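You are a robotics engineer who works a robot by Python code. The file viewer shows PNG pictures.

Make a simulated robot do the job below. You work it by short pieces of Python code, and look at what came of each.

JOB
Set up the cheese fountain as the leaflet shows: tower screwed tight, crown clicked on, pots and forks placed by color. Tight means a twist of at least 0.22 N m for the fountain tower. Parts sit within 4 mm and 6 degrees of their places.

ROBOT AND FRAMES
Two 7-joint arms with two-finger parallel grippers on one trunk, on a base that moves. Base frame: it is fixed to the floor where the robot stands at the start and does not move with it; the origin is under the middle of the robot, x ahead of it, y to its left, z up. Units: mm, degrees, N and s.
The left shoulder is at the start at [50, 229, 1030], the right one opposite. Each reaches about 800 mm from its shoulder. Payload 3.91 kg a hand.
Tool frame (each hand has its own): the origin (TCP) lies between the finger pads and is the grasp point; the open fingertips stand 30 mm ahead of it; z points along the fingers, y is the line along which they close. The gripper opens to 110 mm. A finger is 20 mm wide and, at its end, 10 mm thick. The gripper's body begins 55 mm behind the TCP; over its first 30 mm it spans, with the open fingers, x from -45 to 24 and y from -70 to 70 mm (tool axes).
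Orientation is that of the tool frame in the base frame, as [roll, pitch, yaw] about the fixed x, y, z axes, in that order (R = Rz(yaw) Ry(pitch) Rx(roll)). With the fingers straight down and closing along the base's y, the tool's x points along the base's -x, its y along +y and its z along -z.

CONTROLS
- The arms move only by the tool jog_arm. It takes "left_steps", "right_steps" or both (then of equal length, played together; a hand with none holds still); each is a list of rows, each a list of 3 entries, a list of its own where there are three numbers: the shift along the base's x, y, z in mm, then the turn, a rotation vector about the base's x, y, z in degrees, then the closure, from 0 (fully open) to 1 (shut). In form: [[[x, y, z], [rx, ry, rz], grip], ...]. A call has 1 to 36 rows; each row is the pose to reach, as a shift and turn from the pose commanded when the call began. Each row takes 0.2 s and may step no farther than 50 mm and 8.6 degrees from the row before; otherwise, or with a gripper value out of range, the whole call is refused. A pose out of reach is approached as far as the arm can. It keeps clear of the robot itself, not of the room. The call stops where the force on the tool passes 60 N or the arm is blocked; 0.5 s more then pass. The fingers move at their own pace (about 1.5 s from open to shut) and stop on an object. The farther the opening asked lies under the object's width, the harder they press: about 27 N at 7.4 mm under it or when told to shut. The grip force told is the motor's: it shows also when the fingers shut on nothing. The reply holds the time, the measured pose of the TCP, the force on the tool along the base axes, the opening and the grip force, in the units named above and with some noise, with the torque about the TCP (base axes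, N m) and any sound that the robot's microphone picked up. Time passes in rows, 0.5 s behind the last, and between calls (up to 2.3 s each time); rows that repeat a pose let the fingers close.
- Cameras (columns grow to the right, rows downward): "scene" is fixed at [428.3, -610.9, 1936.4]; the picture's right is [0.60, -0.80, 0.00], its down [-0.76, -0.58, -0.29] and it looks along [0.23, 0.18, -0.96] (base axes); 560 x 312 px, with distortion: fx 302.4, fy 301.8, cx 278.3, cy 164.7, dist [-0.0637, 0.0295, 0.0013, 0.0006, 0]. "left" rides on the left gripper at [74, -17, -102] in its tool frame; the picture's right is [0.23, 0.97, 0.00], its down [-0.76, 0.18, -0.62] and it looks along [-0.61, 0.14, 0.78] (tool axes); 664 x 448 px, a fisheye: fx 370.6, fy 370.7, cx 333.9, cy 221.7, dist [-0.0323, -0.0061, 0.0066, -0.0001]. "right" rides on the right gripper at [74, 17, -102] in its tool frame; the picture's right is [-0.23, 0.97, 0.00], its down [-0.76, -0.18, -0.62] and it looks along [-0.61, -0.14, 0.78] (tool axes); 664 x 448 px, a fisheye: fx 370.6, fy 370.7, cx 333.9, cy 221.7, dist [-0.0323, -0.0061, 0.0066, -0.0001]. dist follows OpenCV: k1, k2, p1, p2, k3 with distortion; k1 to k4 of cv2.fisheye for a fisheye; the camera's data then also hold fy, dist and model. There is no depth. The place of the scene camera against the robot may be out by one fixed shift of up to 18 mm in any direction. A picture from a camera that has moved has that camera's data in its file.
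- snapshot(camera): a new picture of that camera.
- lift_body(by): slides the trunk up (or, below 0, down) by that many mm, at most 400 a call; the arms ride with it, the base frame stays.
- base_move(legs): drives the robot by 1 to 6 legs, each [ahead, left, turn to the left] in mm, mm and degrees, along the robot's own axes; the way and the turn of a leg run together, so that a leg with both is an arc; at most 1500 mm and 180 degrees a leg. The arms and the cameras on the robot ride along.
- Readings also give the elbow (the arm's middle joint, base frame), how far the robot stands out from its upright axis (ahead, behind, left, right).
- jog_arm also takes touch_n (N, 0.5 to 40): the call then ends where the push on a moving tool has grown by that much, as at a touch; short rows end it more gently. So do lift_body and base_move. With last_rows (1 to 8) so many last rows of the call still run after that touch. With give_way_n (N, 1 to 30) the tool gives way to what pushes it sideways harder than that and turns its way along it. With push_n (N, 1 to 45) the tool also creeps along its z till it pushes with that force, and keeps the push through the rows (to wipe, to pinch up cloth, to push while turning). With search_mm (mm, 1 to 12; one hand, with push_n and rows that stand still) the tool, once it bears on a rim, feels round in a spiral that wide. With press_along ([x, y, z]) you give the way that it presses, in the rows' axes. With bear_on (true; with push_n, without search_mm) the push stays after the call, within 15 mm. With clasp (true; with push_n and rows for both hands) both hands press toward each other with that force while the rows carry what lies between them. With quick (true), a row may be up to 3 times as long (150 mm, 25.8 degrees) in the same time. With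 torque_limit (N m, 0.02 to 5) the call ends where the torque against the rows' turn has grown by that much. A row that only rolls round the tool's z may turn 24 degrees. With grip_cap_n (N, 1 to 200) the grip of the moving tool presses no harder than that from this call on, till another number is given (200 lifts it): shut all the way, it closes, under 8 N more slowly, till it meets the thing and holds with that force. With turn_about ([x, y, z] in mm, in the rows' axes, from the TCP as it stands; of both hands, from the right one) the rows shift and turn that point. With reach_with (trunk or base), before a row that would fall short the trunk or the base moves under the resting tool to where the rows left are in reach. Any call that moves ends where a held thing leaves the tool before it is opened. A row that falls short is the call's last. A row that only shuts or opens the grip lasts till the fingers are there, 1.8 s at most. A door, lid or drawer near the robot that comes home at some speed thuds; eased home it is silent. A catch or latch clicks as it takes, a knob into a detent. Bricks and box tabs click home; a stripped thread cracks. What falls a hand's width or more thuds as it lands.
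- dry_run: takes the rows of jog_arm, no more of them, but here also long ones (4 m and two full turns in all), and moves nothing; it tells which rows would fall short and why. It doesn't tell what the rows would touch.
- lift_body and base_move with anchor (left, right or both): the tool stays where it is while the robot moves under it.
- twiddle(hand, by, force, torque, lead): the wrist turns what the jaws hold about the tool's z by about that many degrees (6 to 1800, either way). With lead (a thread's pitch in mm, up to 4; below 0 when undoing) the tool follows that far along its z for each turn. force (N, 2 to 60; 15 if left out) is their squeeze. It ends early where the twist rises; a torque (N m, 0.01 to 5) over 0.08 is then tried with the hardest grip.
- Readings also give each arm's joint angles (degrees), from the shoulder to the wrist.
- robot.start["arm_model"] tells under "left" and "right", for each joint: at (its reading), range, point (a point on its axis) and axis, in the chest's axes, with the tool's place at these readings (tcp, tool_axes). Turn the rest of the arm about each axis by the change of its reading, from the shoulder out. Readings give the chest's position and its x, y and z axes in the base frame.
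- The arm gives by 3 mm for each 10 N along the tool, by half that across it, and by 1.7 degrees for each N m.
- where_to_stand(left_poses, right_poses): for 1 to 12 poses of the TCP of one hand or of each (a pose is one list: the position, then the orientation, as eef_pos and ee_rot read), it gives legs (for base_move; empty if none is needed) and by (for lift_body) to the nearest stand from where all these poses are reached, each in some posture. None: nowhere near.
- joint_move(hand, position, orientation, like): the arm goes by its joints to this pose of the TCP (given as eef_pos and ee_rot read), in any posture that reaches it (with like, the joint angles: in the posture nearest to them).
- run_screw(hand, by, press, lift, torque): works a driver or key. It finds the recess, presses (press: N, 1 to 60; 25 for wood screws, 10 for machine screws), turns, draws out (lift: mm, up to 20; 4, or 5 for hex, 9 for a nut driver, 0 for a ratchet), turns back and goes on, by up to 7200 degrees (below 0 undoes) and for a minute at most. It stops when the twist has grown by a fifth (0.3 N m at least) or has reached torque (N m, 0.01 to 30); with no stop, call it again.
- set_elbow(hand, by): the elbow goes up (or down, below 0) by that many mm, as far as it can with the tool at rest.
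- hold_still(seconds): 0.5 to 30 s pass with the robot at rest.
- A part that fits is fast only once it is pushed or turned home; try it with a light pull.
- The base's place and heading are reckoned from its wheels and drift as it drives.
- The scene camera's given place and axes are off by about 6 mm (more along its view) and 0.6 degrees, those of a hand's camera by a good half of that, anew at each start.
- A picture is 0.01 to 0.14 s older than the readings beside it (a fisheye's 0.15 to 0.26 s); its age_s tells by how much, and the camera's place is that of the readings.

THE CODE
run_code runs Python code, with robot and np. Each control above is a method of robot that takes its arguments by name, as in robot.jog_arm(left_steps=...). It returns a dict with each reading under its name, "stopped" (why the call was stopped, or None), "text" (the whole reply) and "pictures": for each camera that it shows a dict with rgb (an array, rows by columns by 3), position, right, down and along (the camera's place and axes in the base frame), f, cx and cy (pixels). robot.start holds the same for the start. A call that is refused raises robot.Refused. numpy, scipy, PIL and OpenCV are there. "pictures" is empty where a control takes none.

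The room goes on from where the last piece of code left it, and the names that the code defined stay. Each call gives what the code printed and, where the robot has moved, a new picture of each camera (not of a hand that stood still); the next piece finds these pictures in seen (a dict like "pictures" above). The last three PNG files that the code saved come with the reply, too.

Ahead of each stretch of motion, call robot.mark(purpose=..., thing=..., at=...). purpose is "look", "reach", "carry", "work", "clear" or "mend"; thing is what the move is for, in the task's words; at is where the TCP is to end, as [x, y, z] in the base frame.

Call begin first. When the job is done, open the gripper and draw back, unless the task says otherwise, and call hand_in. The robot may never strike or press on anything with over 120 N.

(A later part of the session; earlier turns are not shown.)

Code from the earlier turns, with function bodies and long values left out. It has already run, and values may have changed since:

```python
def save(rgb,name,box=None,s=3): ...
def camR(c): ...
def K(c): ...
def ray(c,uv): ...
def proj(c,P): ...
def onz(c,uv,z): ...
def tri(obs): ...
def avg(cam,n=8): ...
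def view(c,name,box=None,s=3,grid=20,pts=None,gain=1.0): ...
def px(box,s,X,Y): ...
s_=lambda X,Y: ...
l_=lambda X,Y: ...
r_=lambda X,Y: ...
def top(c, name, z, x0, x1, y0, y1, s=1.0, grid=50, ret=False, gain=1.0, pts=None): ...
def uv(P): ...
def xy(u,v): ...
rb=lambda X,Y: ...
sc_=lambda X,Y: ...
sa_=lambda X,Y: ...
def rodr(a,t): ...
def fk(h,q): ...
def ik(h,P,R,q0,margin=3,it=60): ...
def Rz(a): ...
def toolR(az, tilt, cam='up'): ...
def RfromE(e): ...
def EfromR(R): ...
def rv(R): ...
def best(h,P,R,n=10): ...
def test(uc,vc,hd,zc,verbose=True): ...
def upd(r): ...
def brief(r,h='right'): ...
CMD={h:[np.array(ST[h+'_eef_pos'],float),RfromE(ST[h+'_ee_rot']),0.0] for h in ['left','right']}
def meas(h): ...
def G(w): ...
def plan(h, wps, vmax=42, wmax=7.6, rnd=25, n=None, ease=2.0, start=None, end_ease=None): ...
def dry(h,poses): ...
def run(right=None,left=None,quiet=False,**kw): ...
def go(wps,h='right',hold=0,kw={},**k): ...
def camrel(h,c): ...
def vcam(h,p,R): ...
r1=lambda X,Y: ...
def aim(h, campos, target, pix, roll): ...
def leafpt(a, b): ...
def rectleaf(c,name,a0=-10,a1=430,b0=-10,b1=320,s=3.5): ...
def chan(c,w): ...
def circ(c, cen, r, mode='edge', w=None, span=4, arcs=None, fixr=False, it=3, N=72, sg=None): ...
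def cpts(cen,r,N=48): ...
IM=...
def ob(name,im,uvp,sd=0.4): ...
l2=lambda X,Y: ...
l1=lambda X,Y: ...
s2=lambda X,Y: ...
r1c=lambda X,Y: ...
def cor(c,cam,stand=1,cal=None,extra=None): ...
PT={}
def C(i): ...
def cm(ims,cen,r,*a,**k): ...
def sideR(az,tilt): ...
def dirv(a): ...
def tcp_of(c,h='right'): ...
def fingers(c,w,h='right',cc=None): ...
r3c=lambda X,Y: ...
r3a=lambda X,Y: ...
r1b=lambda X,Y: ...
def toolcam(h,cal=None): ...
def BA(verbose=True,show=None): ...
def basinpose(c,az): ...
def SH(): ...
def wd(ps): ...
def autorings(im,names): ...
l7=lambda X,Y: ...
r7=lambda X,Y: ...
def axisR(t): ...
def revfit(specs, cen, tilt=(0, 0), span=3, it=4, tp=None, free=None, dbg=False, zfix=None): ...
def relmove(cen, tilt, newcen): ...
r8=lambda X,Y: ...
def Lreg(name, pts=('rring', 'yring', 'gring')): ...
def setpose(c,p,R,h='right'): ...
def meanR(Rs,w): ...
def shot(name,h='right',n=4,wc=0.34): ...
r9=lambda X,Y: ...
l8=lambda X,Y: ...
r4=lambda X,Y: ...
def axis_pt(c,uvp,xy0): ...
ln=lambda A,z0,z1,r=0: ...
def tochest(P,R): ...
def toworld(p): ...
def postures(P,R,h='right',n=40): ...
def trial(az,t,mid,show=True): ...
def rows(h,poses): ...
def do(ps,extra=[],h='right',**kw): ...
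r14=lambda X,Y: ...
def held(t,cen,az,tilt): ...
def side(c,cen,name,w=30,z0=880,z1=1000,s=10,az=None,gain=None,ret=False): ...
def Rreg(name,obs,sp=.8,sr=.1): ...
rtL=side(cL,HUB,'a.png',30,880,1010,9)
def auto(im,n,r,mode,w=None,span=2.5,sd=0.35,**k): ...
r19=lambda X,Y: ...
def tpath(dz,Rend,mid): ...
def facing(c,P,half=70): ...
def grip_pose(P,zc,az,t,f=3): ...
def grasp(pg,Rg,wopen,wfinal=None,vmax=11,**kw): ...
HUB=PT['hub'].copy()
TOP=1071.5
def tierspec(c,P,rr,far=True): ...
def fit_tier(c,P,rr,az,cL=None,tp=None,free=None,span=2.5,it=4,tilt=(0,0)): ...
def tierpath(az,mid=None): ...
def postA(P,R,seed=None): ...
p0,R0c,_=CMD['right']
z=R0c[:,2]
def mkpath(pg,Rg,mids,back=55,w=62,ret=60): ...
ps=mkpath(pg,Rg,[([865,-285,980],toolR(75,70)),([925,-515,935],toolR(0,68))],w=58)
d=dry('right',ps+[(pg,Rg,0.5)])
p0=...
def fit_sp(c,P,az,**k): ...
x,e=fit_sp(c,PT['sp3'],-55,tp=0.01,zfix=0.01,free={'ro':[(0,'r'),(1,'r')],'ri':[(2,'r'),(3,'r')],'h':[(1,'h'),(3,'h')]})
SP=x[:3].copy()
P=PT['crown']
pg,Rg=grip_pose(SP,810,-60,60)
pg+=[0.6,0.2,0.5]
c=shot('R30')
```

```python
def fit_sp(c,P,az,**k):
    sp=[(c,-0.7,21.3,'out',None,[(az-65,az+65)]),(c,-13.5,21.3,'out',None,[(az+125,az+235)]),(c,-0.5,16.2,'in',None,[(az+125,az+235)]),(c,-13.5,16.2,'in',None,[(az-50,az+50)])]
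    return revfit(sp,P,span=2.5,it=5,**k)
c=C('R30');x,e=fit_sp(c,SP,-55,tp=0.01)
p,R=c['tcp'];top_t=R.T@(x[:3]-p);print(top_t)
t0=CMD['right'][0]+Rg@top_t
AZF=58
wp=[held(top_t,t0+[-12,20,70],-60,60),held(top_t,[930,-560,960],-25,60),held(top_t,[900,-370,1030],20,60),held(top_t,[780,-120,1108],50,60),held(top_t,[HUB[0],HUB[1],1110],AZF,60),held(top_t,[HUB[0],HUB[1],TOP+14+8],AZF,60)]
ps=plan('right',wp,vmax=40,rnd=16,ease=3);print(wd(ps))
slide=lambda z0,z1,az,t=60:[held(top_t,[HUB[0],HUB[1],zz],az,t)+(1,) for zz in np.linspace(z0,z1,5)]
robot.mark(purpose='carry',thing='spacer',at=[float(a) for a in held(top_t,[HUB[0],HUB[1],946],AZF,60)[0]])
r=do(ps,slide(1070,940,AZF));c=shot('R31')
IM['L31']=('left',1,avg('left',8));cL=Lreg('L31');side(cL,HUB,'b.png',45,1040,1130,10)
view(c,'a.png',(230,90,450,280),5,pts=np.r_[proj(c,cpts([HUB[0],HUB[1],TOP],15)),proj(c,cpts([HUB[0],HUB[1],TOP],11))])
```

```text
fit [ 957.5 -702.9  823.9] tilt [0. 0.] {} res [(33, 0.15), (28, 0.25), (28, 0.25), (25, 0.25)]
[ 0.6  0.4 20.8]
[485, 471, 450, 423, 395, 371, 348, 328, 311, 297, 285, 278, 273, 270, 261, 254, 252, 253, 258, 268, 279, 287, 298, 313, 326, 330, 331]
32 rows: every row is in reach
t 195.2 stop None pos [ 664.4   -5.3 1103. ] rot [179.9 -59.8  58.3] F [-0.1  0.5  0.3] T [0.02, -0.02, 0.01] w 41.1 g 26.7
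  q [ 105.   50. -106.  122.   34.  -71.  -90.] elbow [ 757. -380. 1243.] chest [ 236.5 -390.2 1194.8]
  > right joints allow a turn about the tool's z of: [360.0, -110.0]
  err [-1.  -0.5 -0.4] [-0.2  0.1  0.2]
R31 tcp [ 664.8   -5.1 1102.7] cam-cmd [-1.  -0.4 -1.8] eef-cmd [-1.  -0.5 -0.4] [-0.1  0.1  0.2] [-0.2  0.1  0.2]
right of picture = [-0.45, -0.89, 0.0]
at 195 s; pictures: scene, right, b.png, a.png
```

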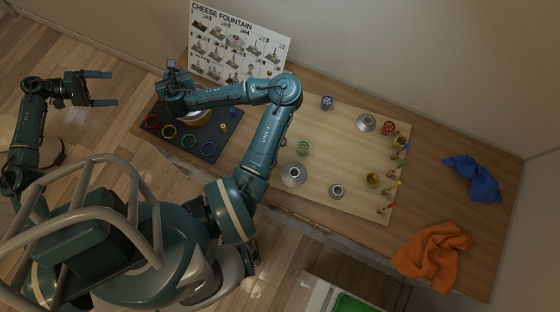

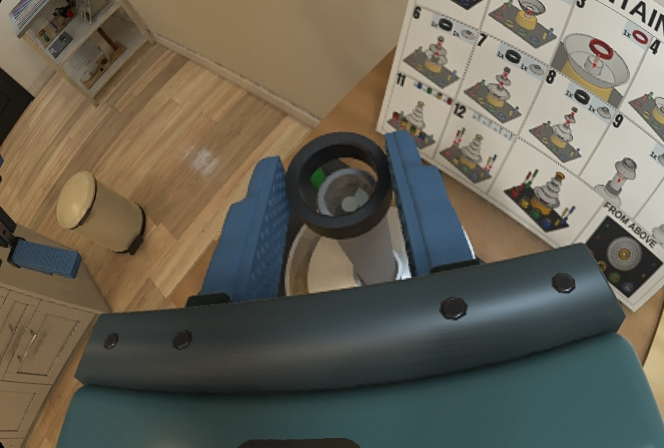

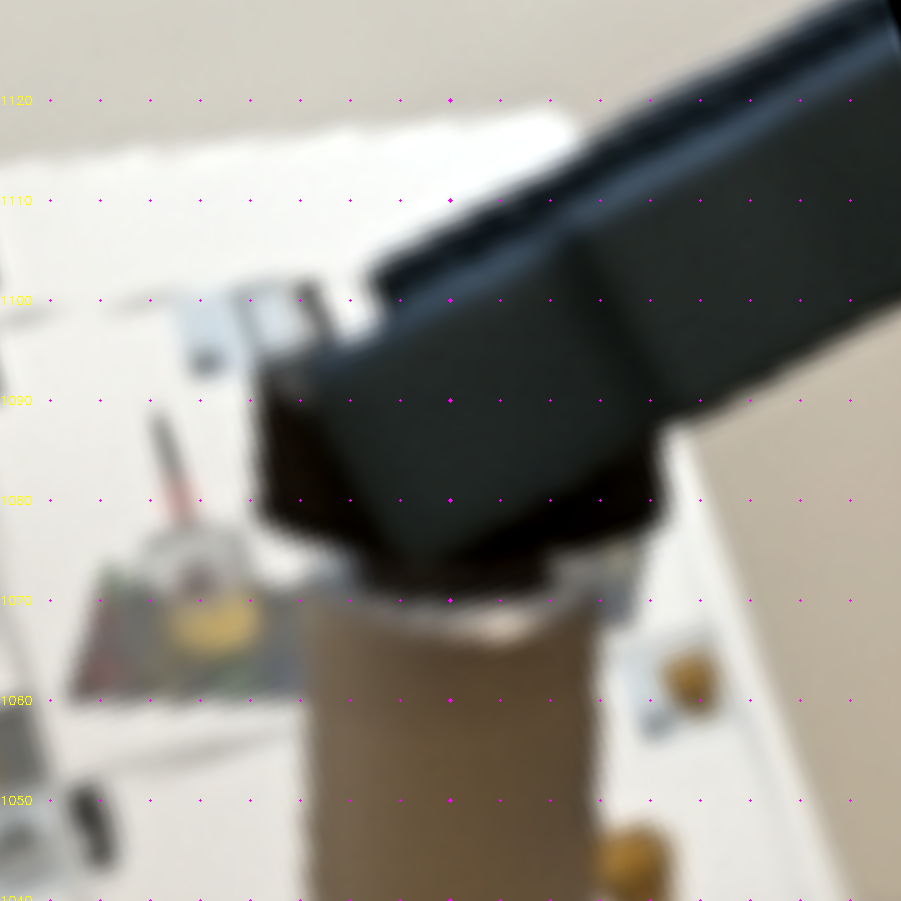

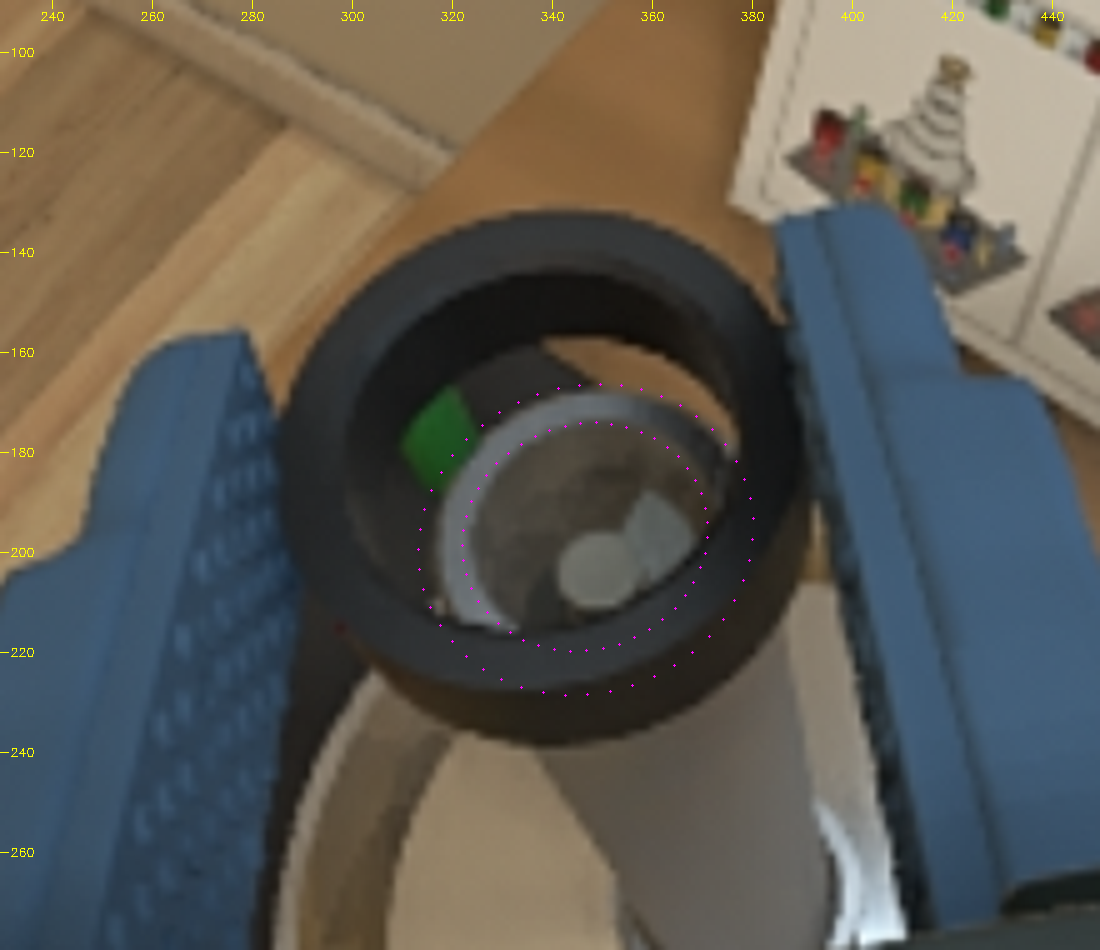

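```python
def towerfit(c,az):
    xt,e=revfit([(c,0,11.1,'out',None,[(az-35,az+125)])],[HUB[0],HUB[1],TOP],tp=0.01,zfix=0.01,span=1.6);return xt[:3]
c=C('R31');P=c['tcp'][0]+c['tcp'][1]@top_t
xt=towerfit(c,AZF);print('held',P,'offset',xt[:2]-P[:2],'vs hub',HUB[:2]-P[:2],'along rtL',(xt-P)@rtL)
dxy=np.r_[(xt-P)[:2],0];dxy+=rtL*(-0.75-dxy@rtL)*0.5;print(dxy)
p0,R0c,_=CMD['right']
if np.linalg.norm(dxy)<2.5:
    ps=plan('right',[(p0+dxy+[0,0,-3],R0c),(p0+dxy+[0,0,946-3.5-P[2]],R0c)],vmax=6,ease=1,rnd=1)
    r=do(ps,touch_n=5);c=shot('R32',wc=0);print('top',(c['tcp'][0]+c['tcp'][1]@top_t))
    IM['L32']=('left',1,avg('left',8));cL=Lreg('L32');side(cL,HUB,'b.png',70,870,1100,4)
```

```text
fit [ 676.3    9.9 1071.5] tilt [-0. -0.] {} res [(39, 0.21)]
held [ 674.8   10.2 1092.8] offset [ 1.6 -0.3] vs hub [0.7 0.3] along rtL -0.4632514483034034
[ 1.6 -0.1  0. ]
27 rows: every row is in reach
t 200.5 stop stopped in row 21 (right hand): the force on the tool changed by as much as was asked; the commanded pose now lies on the row's line, as far along as the tool got pos [666.   -6.7 992.7] rot [179.8 -59.8  58.4] F [-0.2  0.4  0.8] T [0.02, -0.02, 0.0] w 41.1 g 26.9
  q [  92.   48. -113.  119.   16.  -68.  -80.] elbow [ 760. -366. 1189.] chest [ 238.  -390.8 1190.6]
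  > right joints allow a turn about the tool's z of: [340.0, -120.0]
  > stopped in row 21 (right hand): the force on the tool changed by as much as was asked; the commanded pose now lies on the row's line, as far along as the tool got
  err [-1.  -1.7 39.6] [-0.2  0.   0.2]
R32 tcp [666.3  -5.8 993.1] cam-cmd [0.6 1.8 0.9] eef-cmd [0. 0. 0.] [ 0.1  0.1 -0. ] [0. 0. 0.]
top [676.2   9.5 983.2]
right of picture = [-0.45, -0.89, 0.0]
at 201 s; pictures: scene, right, b.png
```

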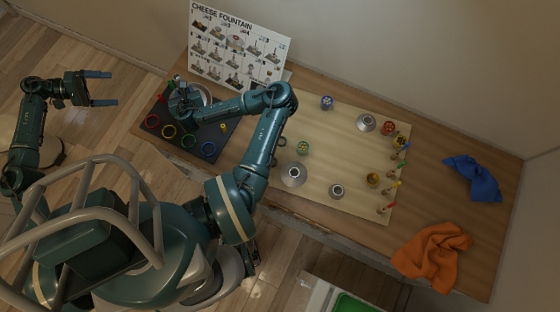

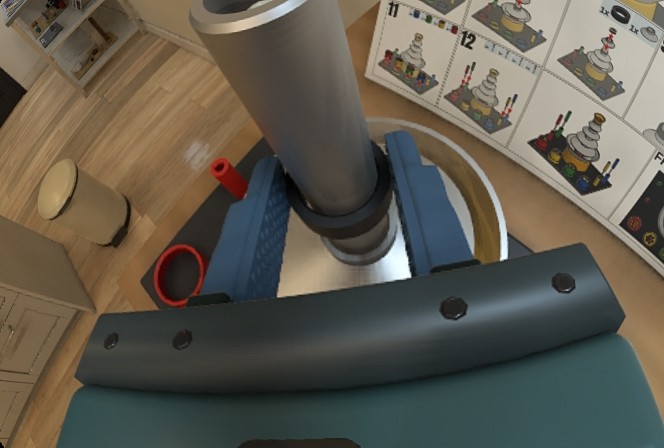

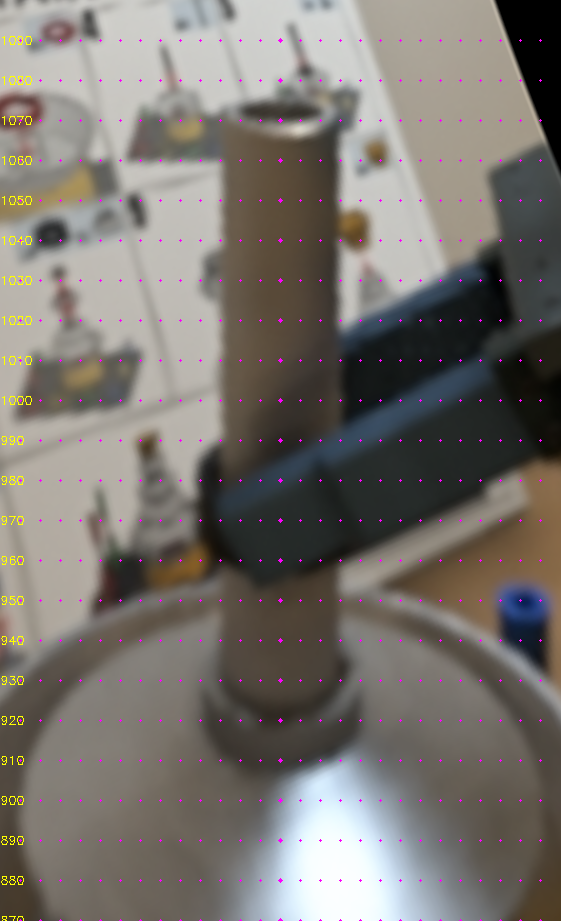

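```python
p0,R0c,_=CMD['right'];p0=c['tcp'][0].copy();CMD['right'][0]=p0
ps=plan('right',[(p0+[-0.3,0.2,946-3-983.2],R0c)],vmax=5,ease=1)
r=do(ps,touch_n=7);c=shot('R33',wc=0);print('top',(c['tcp'][0]+c['tcp'][1]@top_t))
IM['L33']=('left',1,avg('left',8));cL=Lreg('L33');side(cL,HUB,'b.png',50,890,990,8)
```

```text
10 rows: every row is in reach
t 202.8 stop None pos [667.2  -6.2 956.9] rot [179.9 -60.2  58.3] F [ 0.1 -1.3  5.5] T [-0.02, 0.02, 0.01] w 41.1 g 27.2
  q [  87.   47. -114.  116.   10.  -67.  -76.] elbow [ 757. -356. 1172.] chest [ 237.6 -391.3 1190.7]
  > right joints allow a turn about the tool's z of: [340.0, -120.0]
  err [ 1.2 -0.6  4. ] [ 0.4 -0.2 -0. ]
R33 tcp [666.9  -4.7 956.5] cam-cmd [0.7 2.3 3.1] eef-cmd [ 1.2 -0.6  4. ] [ 0.2 -0.  -0.1] [ 0.4 -0.2 -0. ]
top [676.9  10.6 946.6]
right of picture = [-0.45, -0.89, 0.0]
at 203 s; pictures: scene, right, b.png
```

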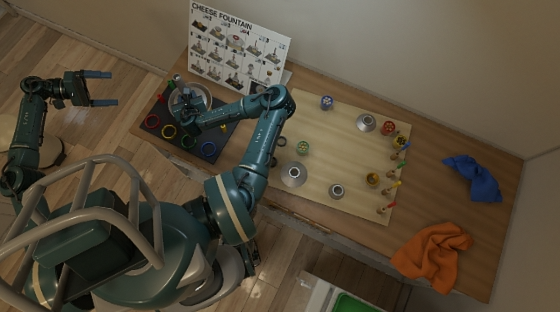

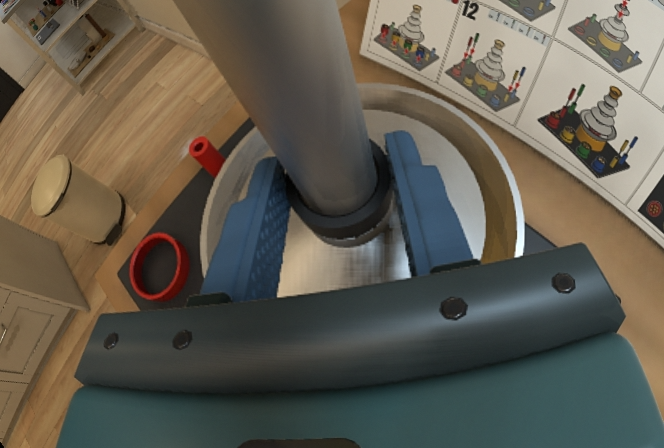

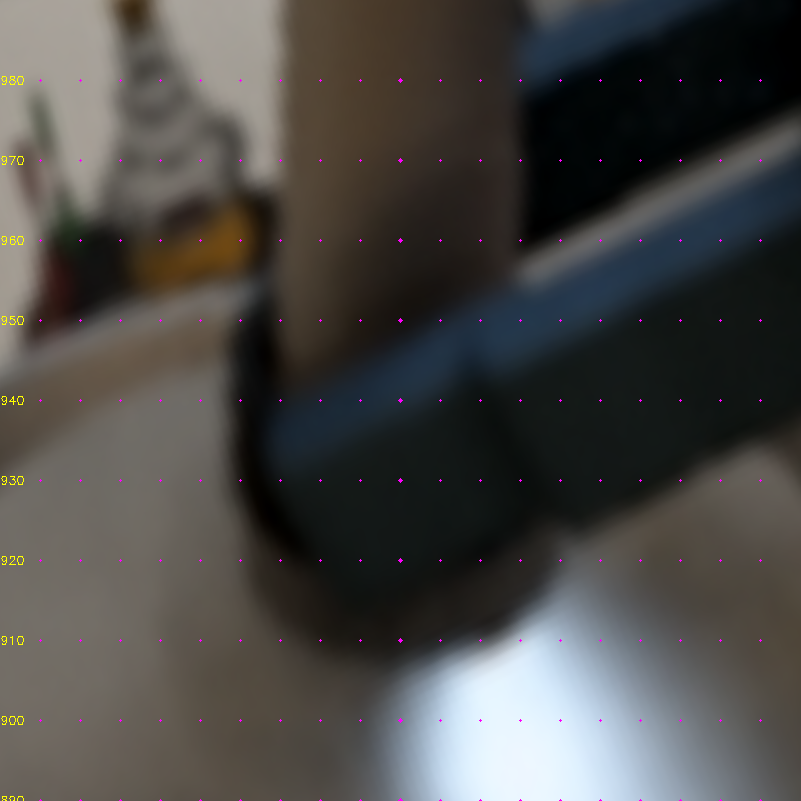

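```python
p0,R0c,_=CMD['right'];p0=p0+[0,0,2.5];z=R0c[:,2]
for az in [80,70,60]:
    pg,Rg=grip_pose(PT['medtop'],827,az,58)
    ps=mkpath(pg,Rg,[([735,-220,1000],toolR(75,60)),([750,-430,950],toolR(az,60))],w=60)
    print(az,wd(ps));d=dry('right',ps+[(pg,Rg,0.5)]);postA(pg,Rg)
```

```text
80 [352, 327, 293, 269, 254, 250, 255, 259, 263, 274, 291, 313, 329, 341, 356, 371, 375, 376]
19 rows: every row is in reach
    [  79.  134. -144.  112. -164.  -34.   27.] [ 569. -747. 1214.]
    [  71.  126. -144.  112. -145.  -38.   12.] [ 608. -727. 1233.]
    [  92.  147. -141.  113.  -20.   34. -122.] [ 501. -764. 1166.]
    [  85.  140. -143.  113.   -1.   33. -138.] [ 536. -758. 1193.]
70 [352, 329, 296, 272, 256, 250, 252, 256, 255, 258, 266, 279, 296, 306, 316, 330, 343, 348, 350]
20 rows: every row is in reach
    [  84.  142. -146.  117. -164.  -25.   28.] [ 524. -761. 1198.]
    [  67.  124. -147.  117. -122.  -39.   -5.] [ 618. -721. 1240.]
    [  88.  147. -144.  117.    0.   24. -138.] [ 499. -765. 1182.]
    [  85.  143. -146.  117.   14.   25. -150.] [ 521. -761. 1196.]
60 [352, 329, 296, 272, 256, 250, 252, 255, 249, 247, 251, 260, 272, 279, 288, 301, 315, 321, 323]
20 rows: every row is in reach
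    [  55.  114. -147.  122.  -96.  -53.  -22.] [ 666. -685. 1242.]
at 203 s; pictures: scene
```

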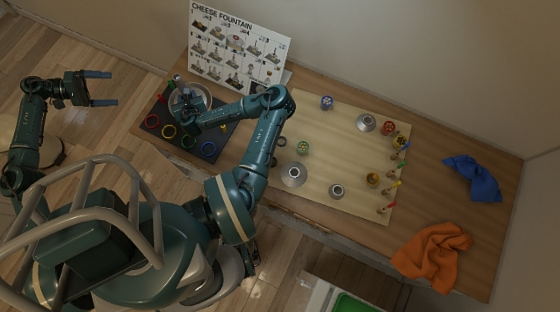

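```python
TM=52
pg,Rg=grip_pose(PT['medtop'],827,92,TM)
ps=mkpath(pg,Rg,[([725,-215,1000],toolR(80,58)),([745,-440,950],toolR(92,TM))],w=60,ret=50)
print(wd(ps));d=dry('right',ps+[(pg,Rg,0.5)]);postA(pg,Rg)
if 'every row' in d['text']:
    robot.mark(purpose='clear',thing='spacer',at=[float(a) for a in p0-50*z])
    run(right=[(p0,R0c,G(56))],quiet=True)
    robot.mark(purpose='reach',thing='medium tier',at=[float(a) for a in pg])
    r=run(right=ps);c=shot('R34')
    P=PT['medtop'];x,e=fit_tier(c,P,53,92,tp=0.01,free={'rr':[(2,'r')]})
    view(c,'a.png',(200,30,500,280),4.5,pts=np.concatenate([proj(c,cpts(P+[0,0,h],r)) for h,r in[(0,20),(0,16.5),(-10,20),(-26,53)]]))
    IM['L34']=('left',1,avg('left',8));cL=Lreg('L34');side(cL,HUB,'b.png',90,830,1000,6)
```

```text
[352, 328, 296, 273, 259, 255, 260, 264, 270, 281, 297, 317, 338, 351, 366, 380, 383, 383]
19 rows: every row is in reach
    [  65.  124. -135.  111. -164.  -36.   26.] [ 625. -715. 1246.]
    [  93.  144. -135.  111.  -39.   42. -108.] [ 519. -760. 1163.]
    [  81.  135. -137.  111.  -15.   36. -127.] [ 567. -748. 1207.]
    [  71.  127. -136.  111.    6.   35. -144.] [ 605. -729. 1235.]
t 207.8 stop None pos [ 709.3 -528.   888.7] rot [-179.7  -52.4   91.6] F [-0.2  0.7  0.5] T [0.0, -0.01, 0.0] w 59.7 g 0.2
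  q [  46.  124. -127.  109.   28.   49. -163.] elbow [ 636. -691. 1295.] chest [ 238.  -390.7 1190.4]
  > right joints allow a turn about the tool's z of: [360.0, -50.0]
  err [0.1 0.4 1.5] [ 0.4  0.2 -0.2]
R34 tcp [ 709.6 -528.4  887.9] cam-cmd [ 1.2 -0.4  0.7] eef-cmd [0.1 0.4 1.5] [ 0.3  0.2 -0.2] [ 0.4  0.2 -0.2]
fit [ 708.9 -470.1  834.5] tilt [-0. -0.] {'rr': np.float64(-0.03)} res [(66, 0.18), (90, 0.21), (35, 0.3)]
right of picture = [-0.45, -0.89, 0.0]
at 208 s; pictures: scene, right, a.png, b.png
```

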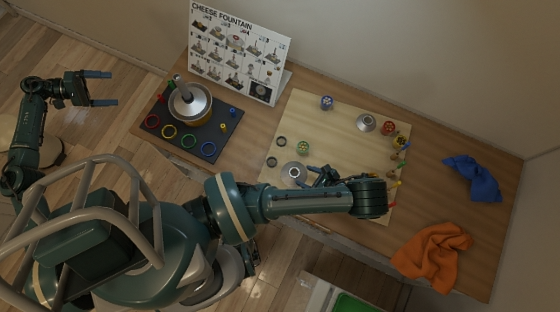

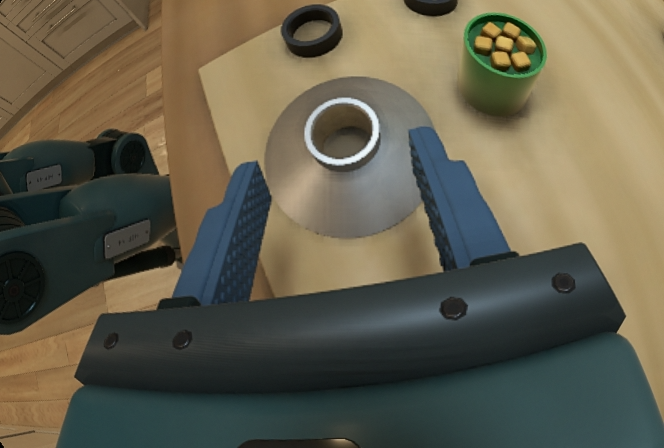

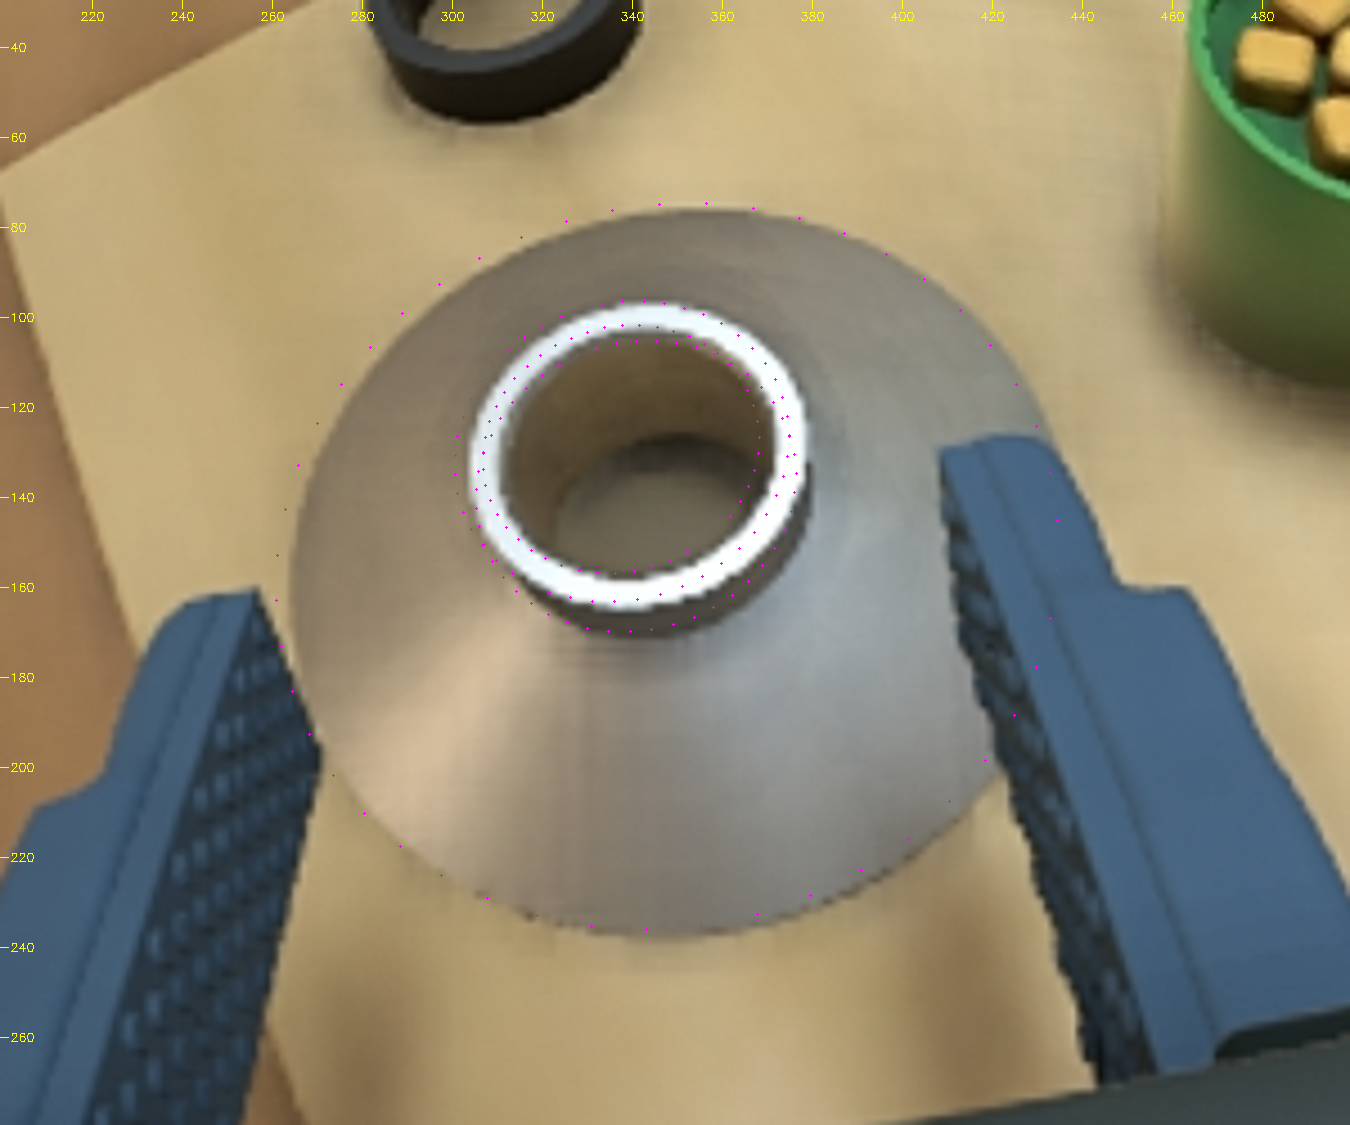

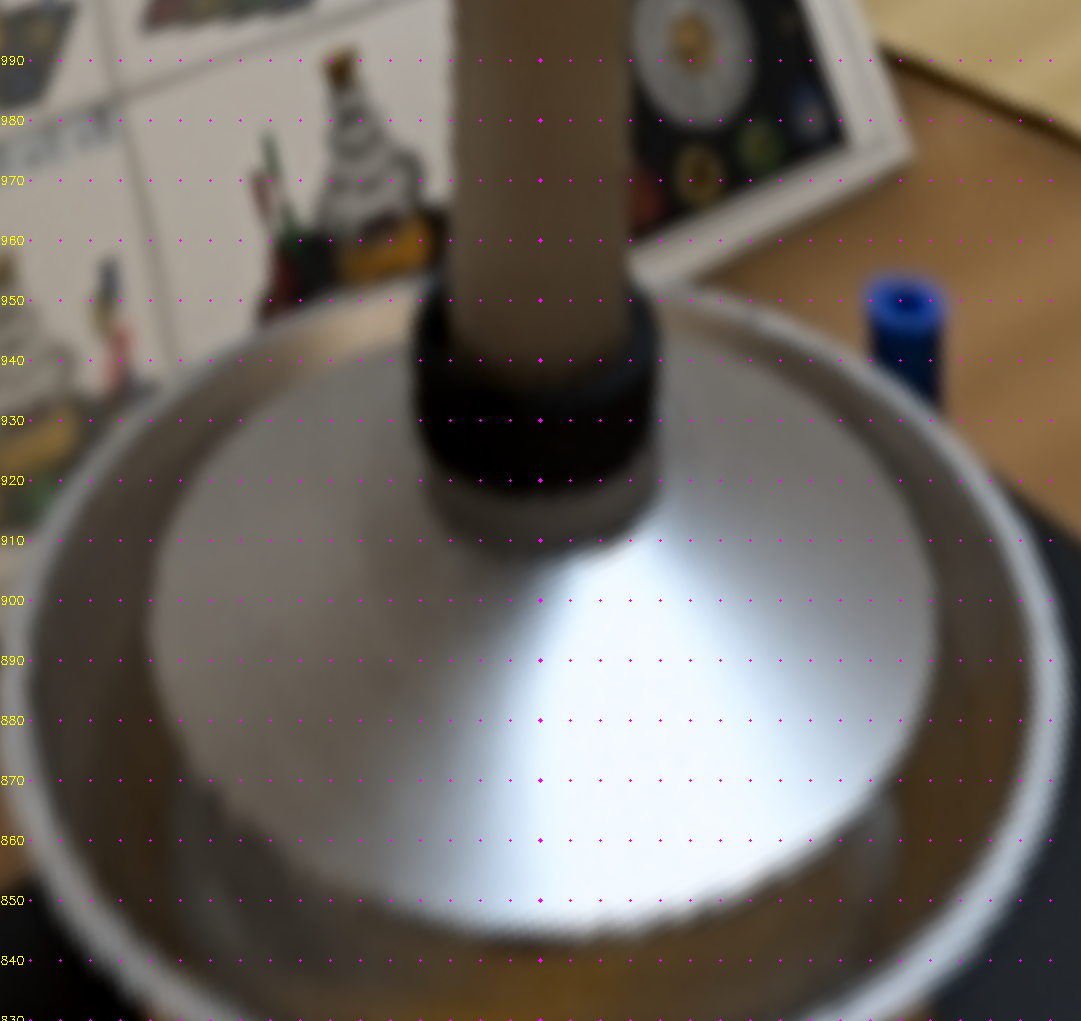

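```python
MP=np.array([708.8,-470.6,836])
pg,Rg=grip_pose(MP,826.3,92,TM)
r=grasp(pg,Rg,54);c=shot('R35')
x,e=fit_tier(c,MP,53,92,tp=0.01)
p,R=c['tcp'];top_t=R.T@(x[:3]-p);print(top_t)
view(c,'a.png',(200,60,500,300),4,pts=np.concatenate(e))
```

```text
12 rows: every row is in reach
t 210.6 stop None pos [ 709.8 -485.6  852.6] rot [-179.8  -52.1   91.8] F [ 1.1 -0.4  0.3] T [0.03, 0.01, -0.03] w 39.0 g 27.2
  q [  52.  118. -130.  110.   32.   41. -166.] elbow [ 658. -684. 1262.] chest [ 238.1 -390.8 1190.4]
  > right joints allow a turn about the tool's z of: [360.0, -60.0]
  err [ 0.5  0.1 -0. ] [ 0.1  0.1 -0. ]
R35 tcp [ 709.9 -485.6  852.7] cam-cmd [1.2 0.2 0.3] eef-cmd [ 0.5  0.1 -0. ] [ 0.1  0.1 -0. ] [ 0.1  0.1 -0. ]
fit [ 709.8 -471.   837. ] tilt [-0. -0.] {} res [(66, 0.28), (90, 0.21), (35, 0.18)]
[-3.4  0.4 21.2]
at 211 s; pictures: scene, right, a.png
```

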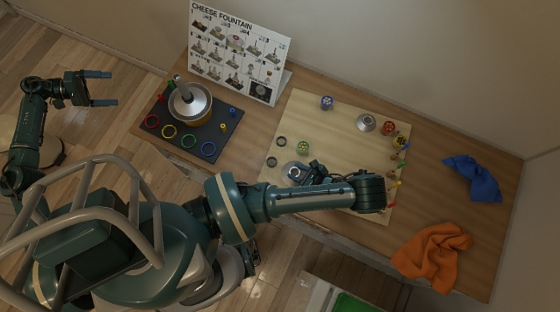

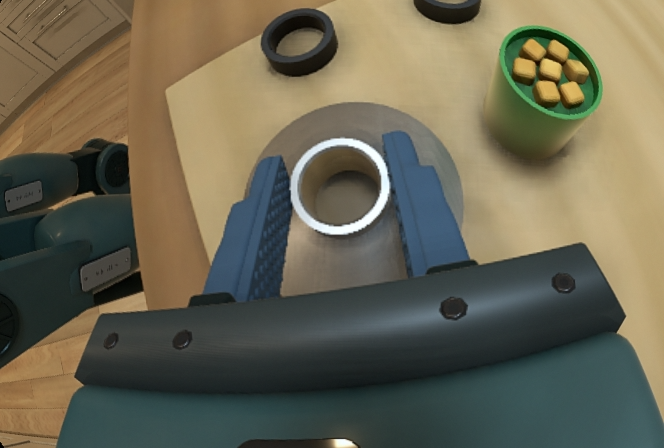

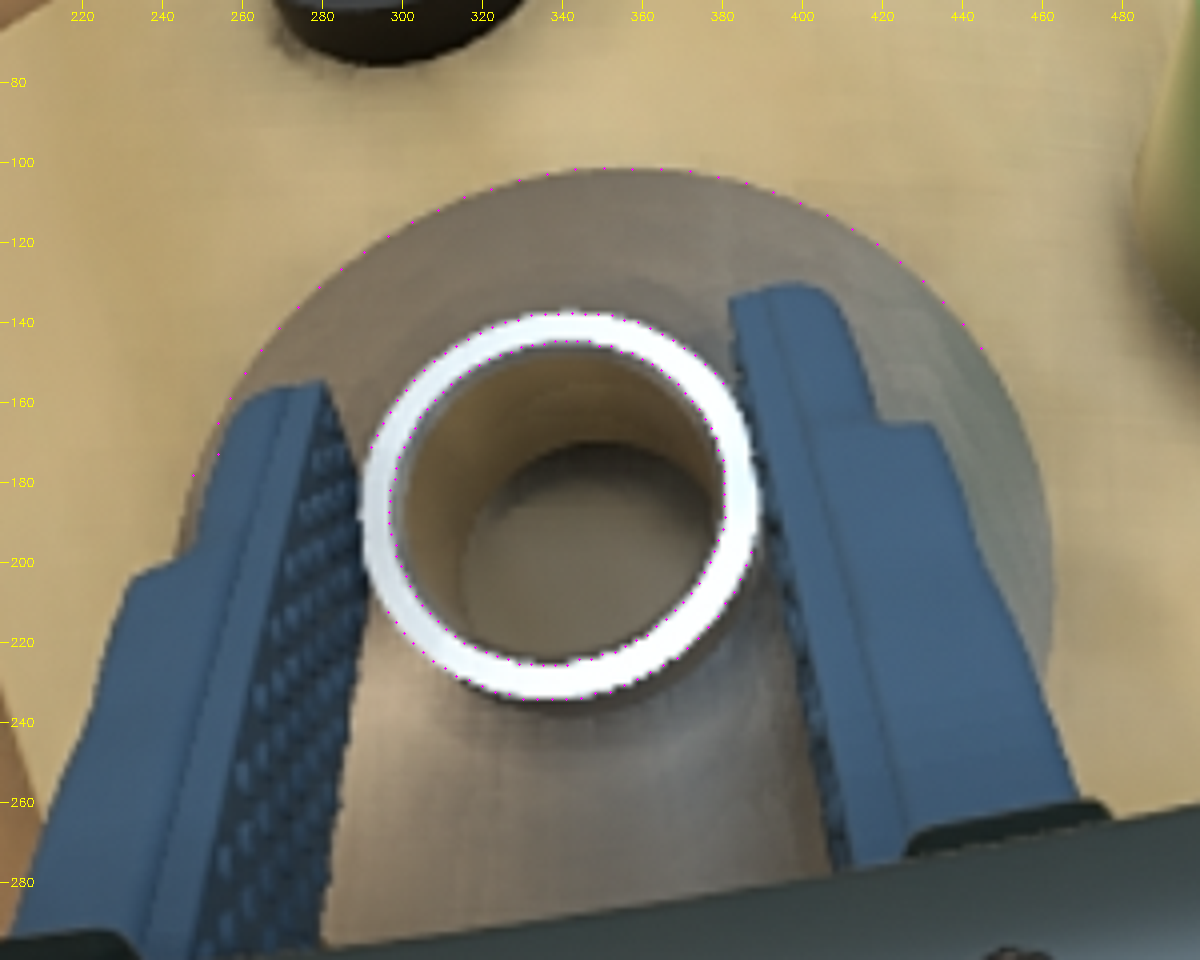

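```python
t0=CMD['right'][0]+Rg@top_t;AZF=130
wp=[held(top_t,t0+[0,0,70],95,TM),held(top_t,[730,-300,1020],112,TM),held(top_t,[705,-110,1126],125,TM),held(top_t,[HUB[0],HUB[1],1126],AZF,TM),held(top_t,[HUB[0],HUB[1],TOP+29+8],AZF,TM)]
ps=plan('right',wp,vmax=38,rnd=16,ease=3);print(wd(ps))
robot.mark(purpose='carry',thing='medium tier',at=[float(a) for a in held(top_t,[HUB[0],HUB[1],976],AZF,TM)[0]])
r=do(ps,slide(1080,970,AZF,TM));c=shot('R36')
IM['L36']=('left',1,avg('left',8));cL=Lreg('L36');side(cL,HUB,'b.png',60,1030,1130,8)
P=c['tcp'][0]+c['tcp'][1]@top_t
x,e=revfit([(c,0,20.3,'edge',None,[(AZF-65,AZF+65)]),(c,-26,53,'edge',None,[(AZF-70,AZF+70)]),(c,-29,16.2,'edge',None,[(AZF-50,AZF+75)])],P,tp=0.3,zfix=0.1,span=1.5)
xt=towerfit(c,AZF);print('held',P,'offset',xt[:2]-P[:2],'vs hub',HUB[:2]-P[:2],'along rtL',(xt-P)@rtL)
view(c,'a.png',(260,110,420,260),6,pts=np.r_[proj(c,cpts(xt,14.9)),proj(c,cpts(xt,11.1)),proj(c,cpts(P-[0,0,29],16.2))])
```

```text
[376, 367, 354, 340, 328, 322, 320, 323, 328, 332, 340, 351, 367, 386, 406, 425, 446, 462, 467, 467]
25 rows: every row is in reach
t 215.0 stop None pos [ 683.9    0.3 1124.4] rot [180.  -52.2 129.7] F [ 1.8  0.3 -1.3] T [0.0, -0.02, 0.0] w 39.0 g 27.3
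  q [-45. 138.  28.  88.   4.  43. -83.] elbow [ 726. -393. 1344.] chest [ 238.  -390.7 1190.3]
  > right joints allow a turn about the tool's z of: [270.0, -110.0]
  err [-0.6  1.3  0.2] [ 0.2  0.1 -0.3]
R36 tcp [ 684.5   -0.2 1124. ] cam-cmd [ 0.5  1.2 -0.8] eef-cmd [-0.6  1.3  0.2] [ 0.2  0.  -0.4] [ 0.2  0.1 -0.3]
right of picture = [-0.45, -0.89, 0.0]
fit [ 675.7   11.1 1108.4] tilt [0.4 0. ] {} res [(33, 0.14), (32, 0.12), (22, 0.7)]
fit [ 673.6    9.2 1071.5] tilt [ 0. -0.] {} res [(36, 0.65)]
held [ 675.4   11.3 1108.3] offset [-1.9 -2.2] vs hub [ 0.  -0.9] along rtL 2.7729131562105036
at 215 s; pictures: scene, right, b.png, a.png
```

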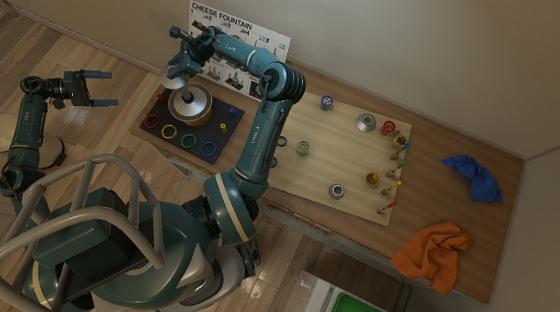

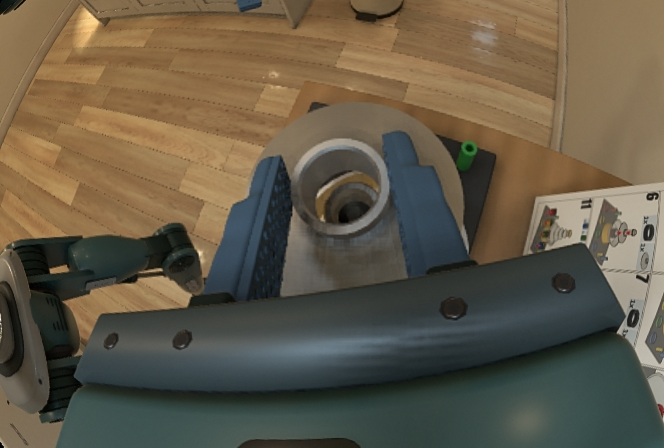

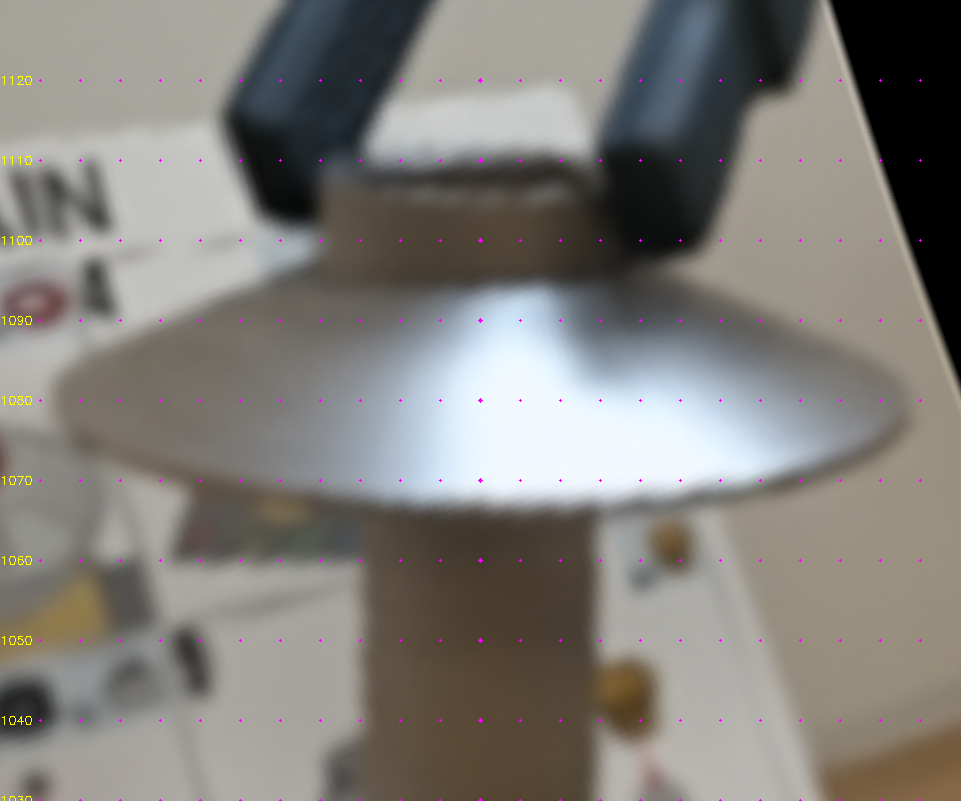

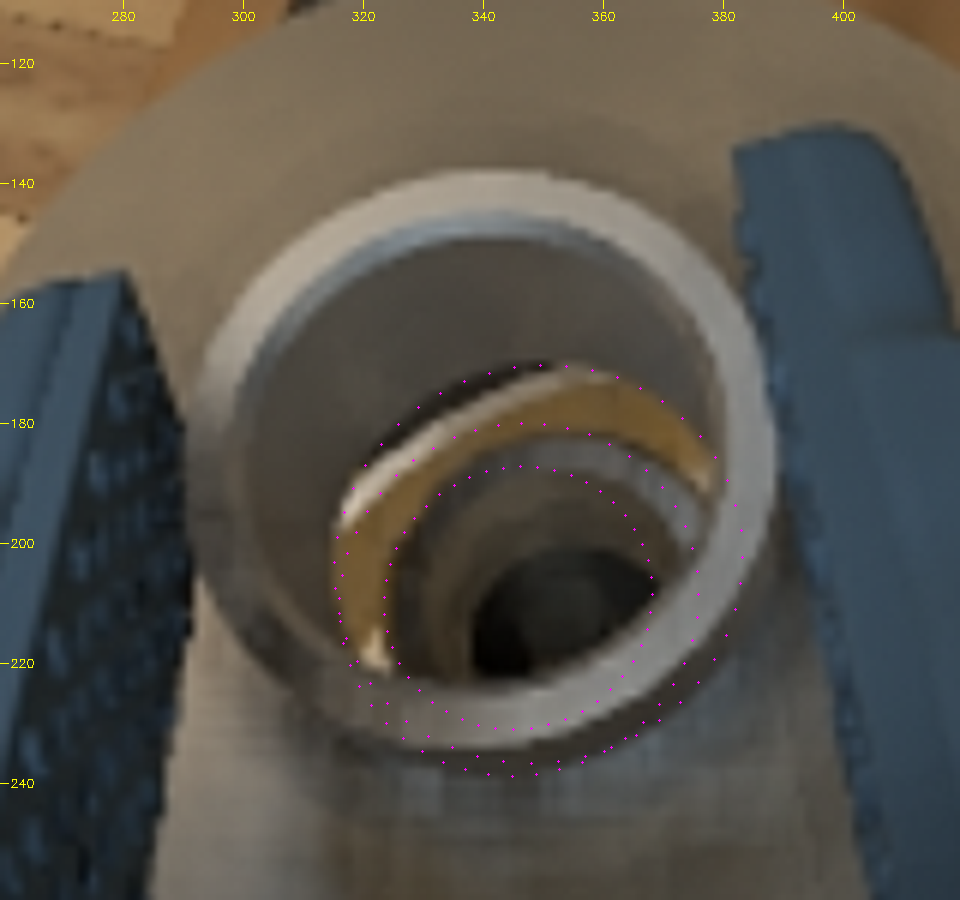

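```python
def towerfit2(c,az,a0=-55,a1=110):
    xt,e=revfit([(c,-1,14.7,'edge',None,[(az+a0,az+a1)])],[HUB[0],HUB[1],TOP],tp=0.01,zfix=0.01,span=1.3);return xt[:3]
xt=towerfit2(c,AZF);print('offset',xt[:2]-P[:2],'along rtL',(xt-P)@rtL)
dxy=np.r_[(xt-P)[:2],0];dxy+=rtL*(-0.3-dxy@rtL)*0.5;print(dxy)
def slide_down(dxy,ztop,P,tn=7,name=None):
    p0,R0c,_=CMD['right']
    assert np.linalg.norm(dxy)<3
    ps=plan('right',[(p0+dxy+[0,0,-4],R0c),(p0+dxy+[0,0,ztop-3-P[2]],R0c)],vmax=6,ease=1,rnd=1)
    r=do(ps,touch_n=tn);c=shot('R'+name,wc=0);print('top',(c['tcp'][0]+c['tcp'][1]@top_t))
    IM['L'+name]=('left',1,avg('left',8));cL=Lreg('L'+name);side(cL,HUB,'b.png',70,880,1130,4);return c
c=slide_down(dxy,975.5,P,name='37')
```

```text
fit [ 676.7   10.6 1071.5] tilt [ 0. -0.] {} res [(41, 0.49)]
offset [ 1.3 -0.7] along rtL 0.06792713238584437
[ 1.4 -0.6  0. ]
24 rows: every row is in reach
t 221.0 stop None pos [687.6  -0.1 990.4] rot [179.9 -52.5 129.7] F [-0.5  0.7  1.3] T [0.0, 0.08, 0.01] w 39.0 g 26.3
  q [-66. 134.  35.  86.   4.  34. -97.] elbow [ 752. -370. 1267.] chest [ 237.9 -390.9 1190.4]
  > right joints allow a turn about the tool's z of: [290.0, -70.0]
  err [1.7 1.4 2. ] [ 0.4  0.3 -0.4]
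R37 tcp [686.7  -0.3 989.8] cam-cmd [-0.1  1.1  0.8] eef-cmd [1.7 1.4 2. ] [ 0.3  0.2 -0.4] [ 0.4  0.3 -0.4]
top [677.7  11.4 974.2]
right of picture = [-0.45, -0.89, 0.0]
at 221 s; pictures: scene, right, b.png
```

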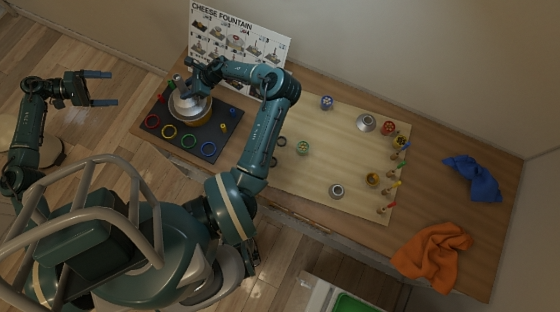

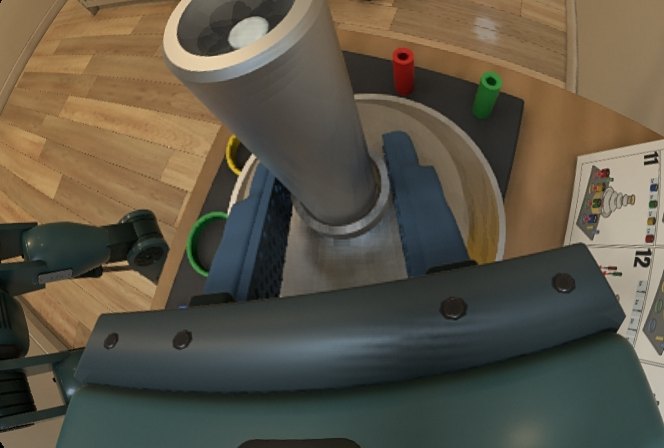

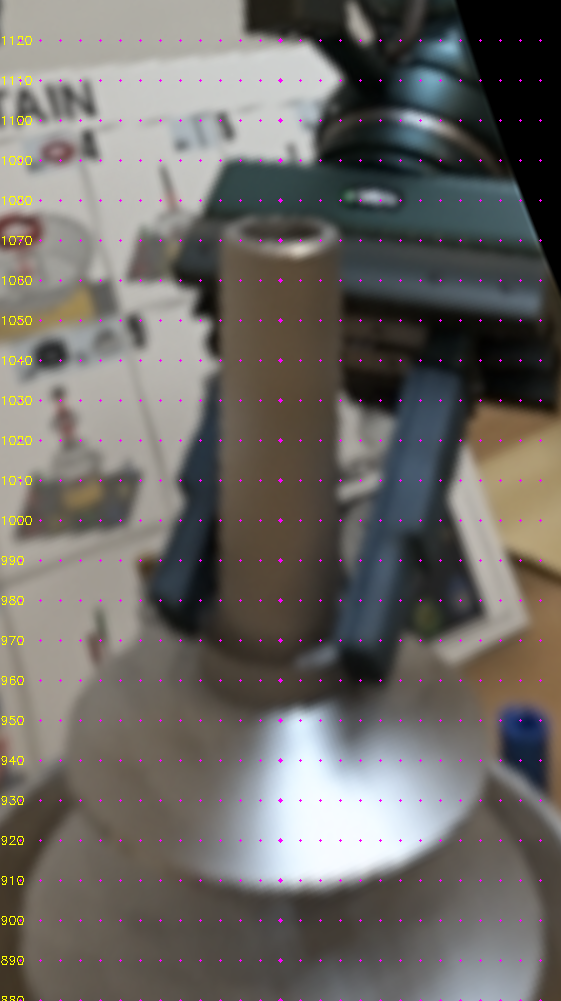

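```python
p0,R0c,_=CMD['right'];p0=p0+[0,0,1];z=R0c[:,2]
pg,Rg=grip_pose(PT['sp1']+[1,0,0],810,112,TM)
ps=mkpath(pg,Rg,[([735,-220,1010],toolR(122,TM)),([725,-370,930],toolR(112,TM))],w=60,ret=55)
print(wd(ps));d=dry('right',ps+[(pg,Rg,0.5)]);postA(pg,Rg)
def lat(P,Q,az): d=(np.array(P)-np.array(Q))[:2];return round(d@dirv(az)[:2]),round(d@dirv(az+90)[:2])
print(lat(PT['gpot'],PT['sp1'],112),lat(PT['sp2'],PT['sp1'],112))
```

```text
[471, 467, 455, 432, 410, 392, 378, 365, 355, 350, 349, 355, 368, 381, 384, 385]
17 rows: every row is in reach
    [  42.  104. -109.  110. -163.  -34.   25.] [ 712. -638. 1228.]
    [  16.  103.  -88.  110. -150.  -36.   15.] [ 727. -613. 1239.]
    [  89.  115. -140.  110.  -24.   35. -120.] [ 656. -699. 1178.]
    [  75.  110. -133.  110.   -8.   33. -134.] [ 680. -678. 1201.]
    [  60.  106. -123.  110.    5.   33. -145.] [ 697. -659. 1216.]
    [  45.  104. -111.  110.   16.   33. -153.] [ 710. -642. 1227.]
    [  21.  103.  -92.  110.   28.   36. -163.] [ 724. -618. 1237.]
(-104, -80) (-14, -94)
at 221 s; pictures: scene
```

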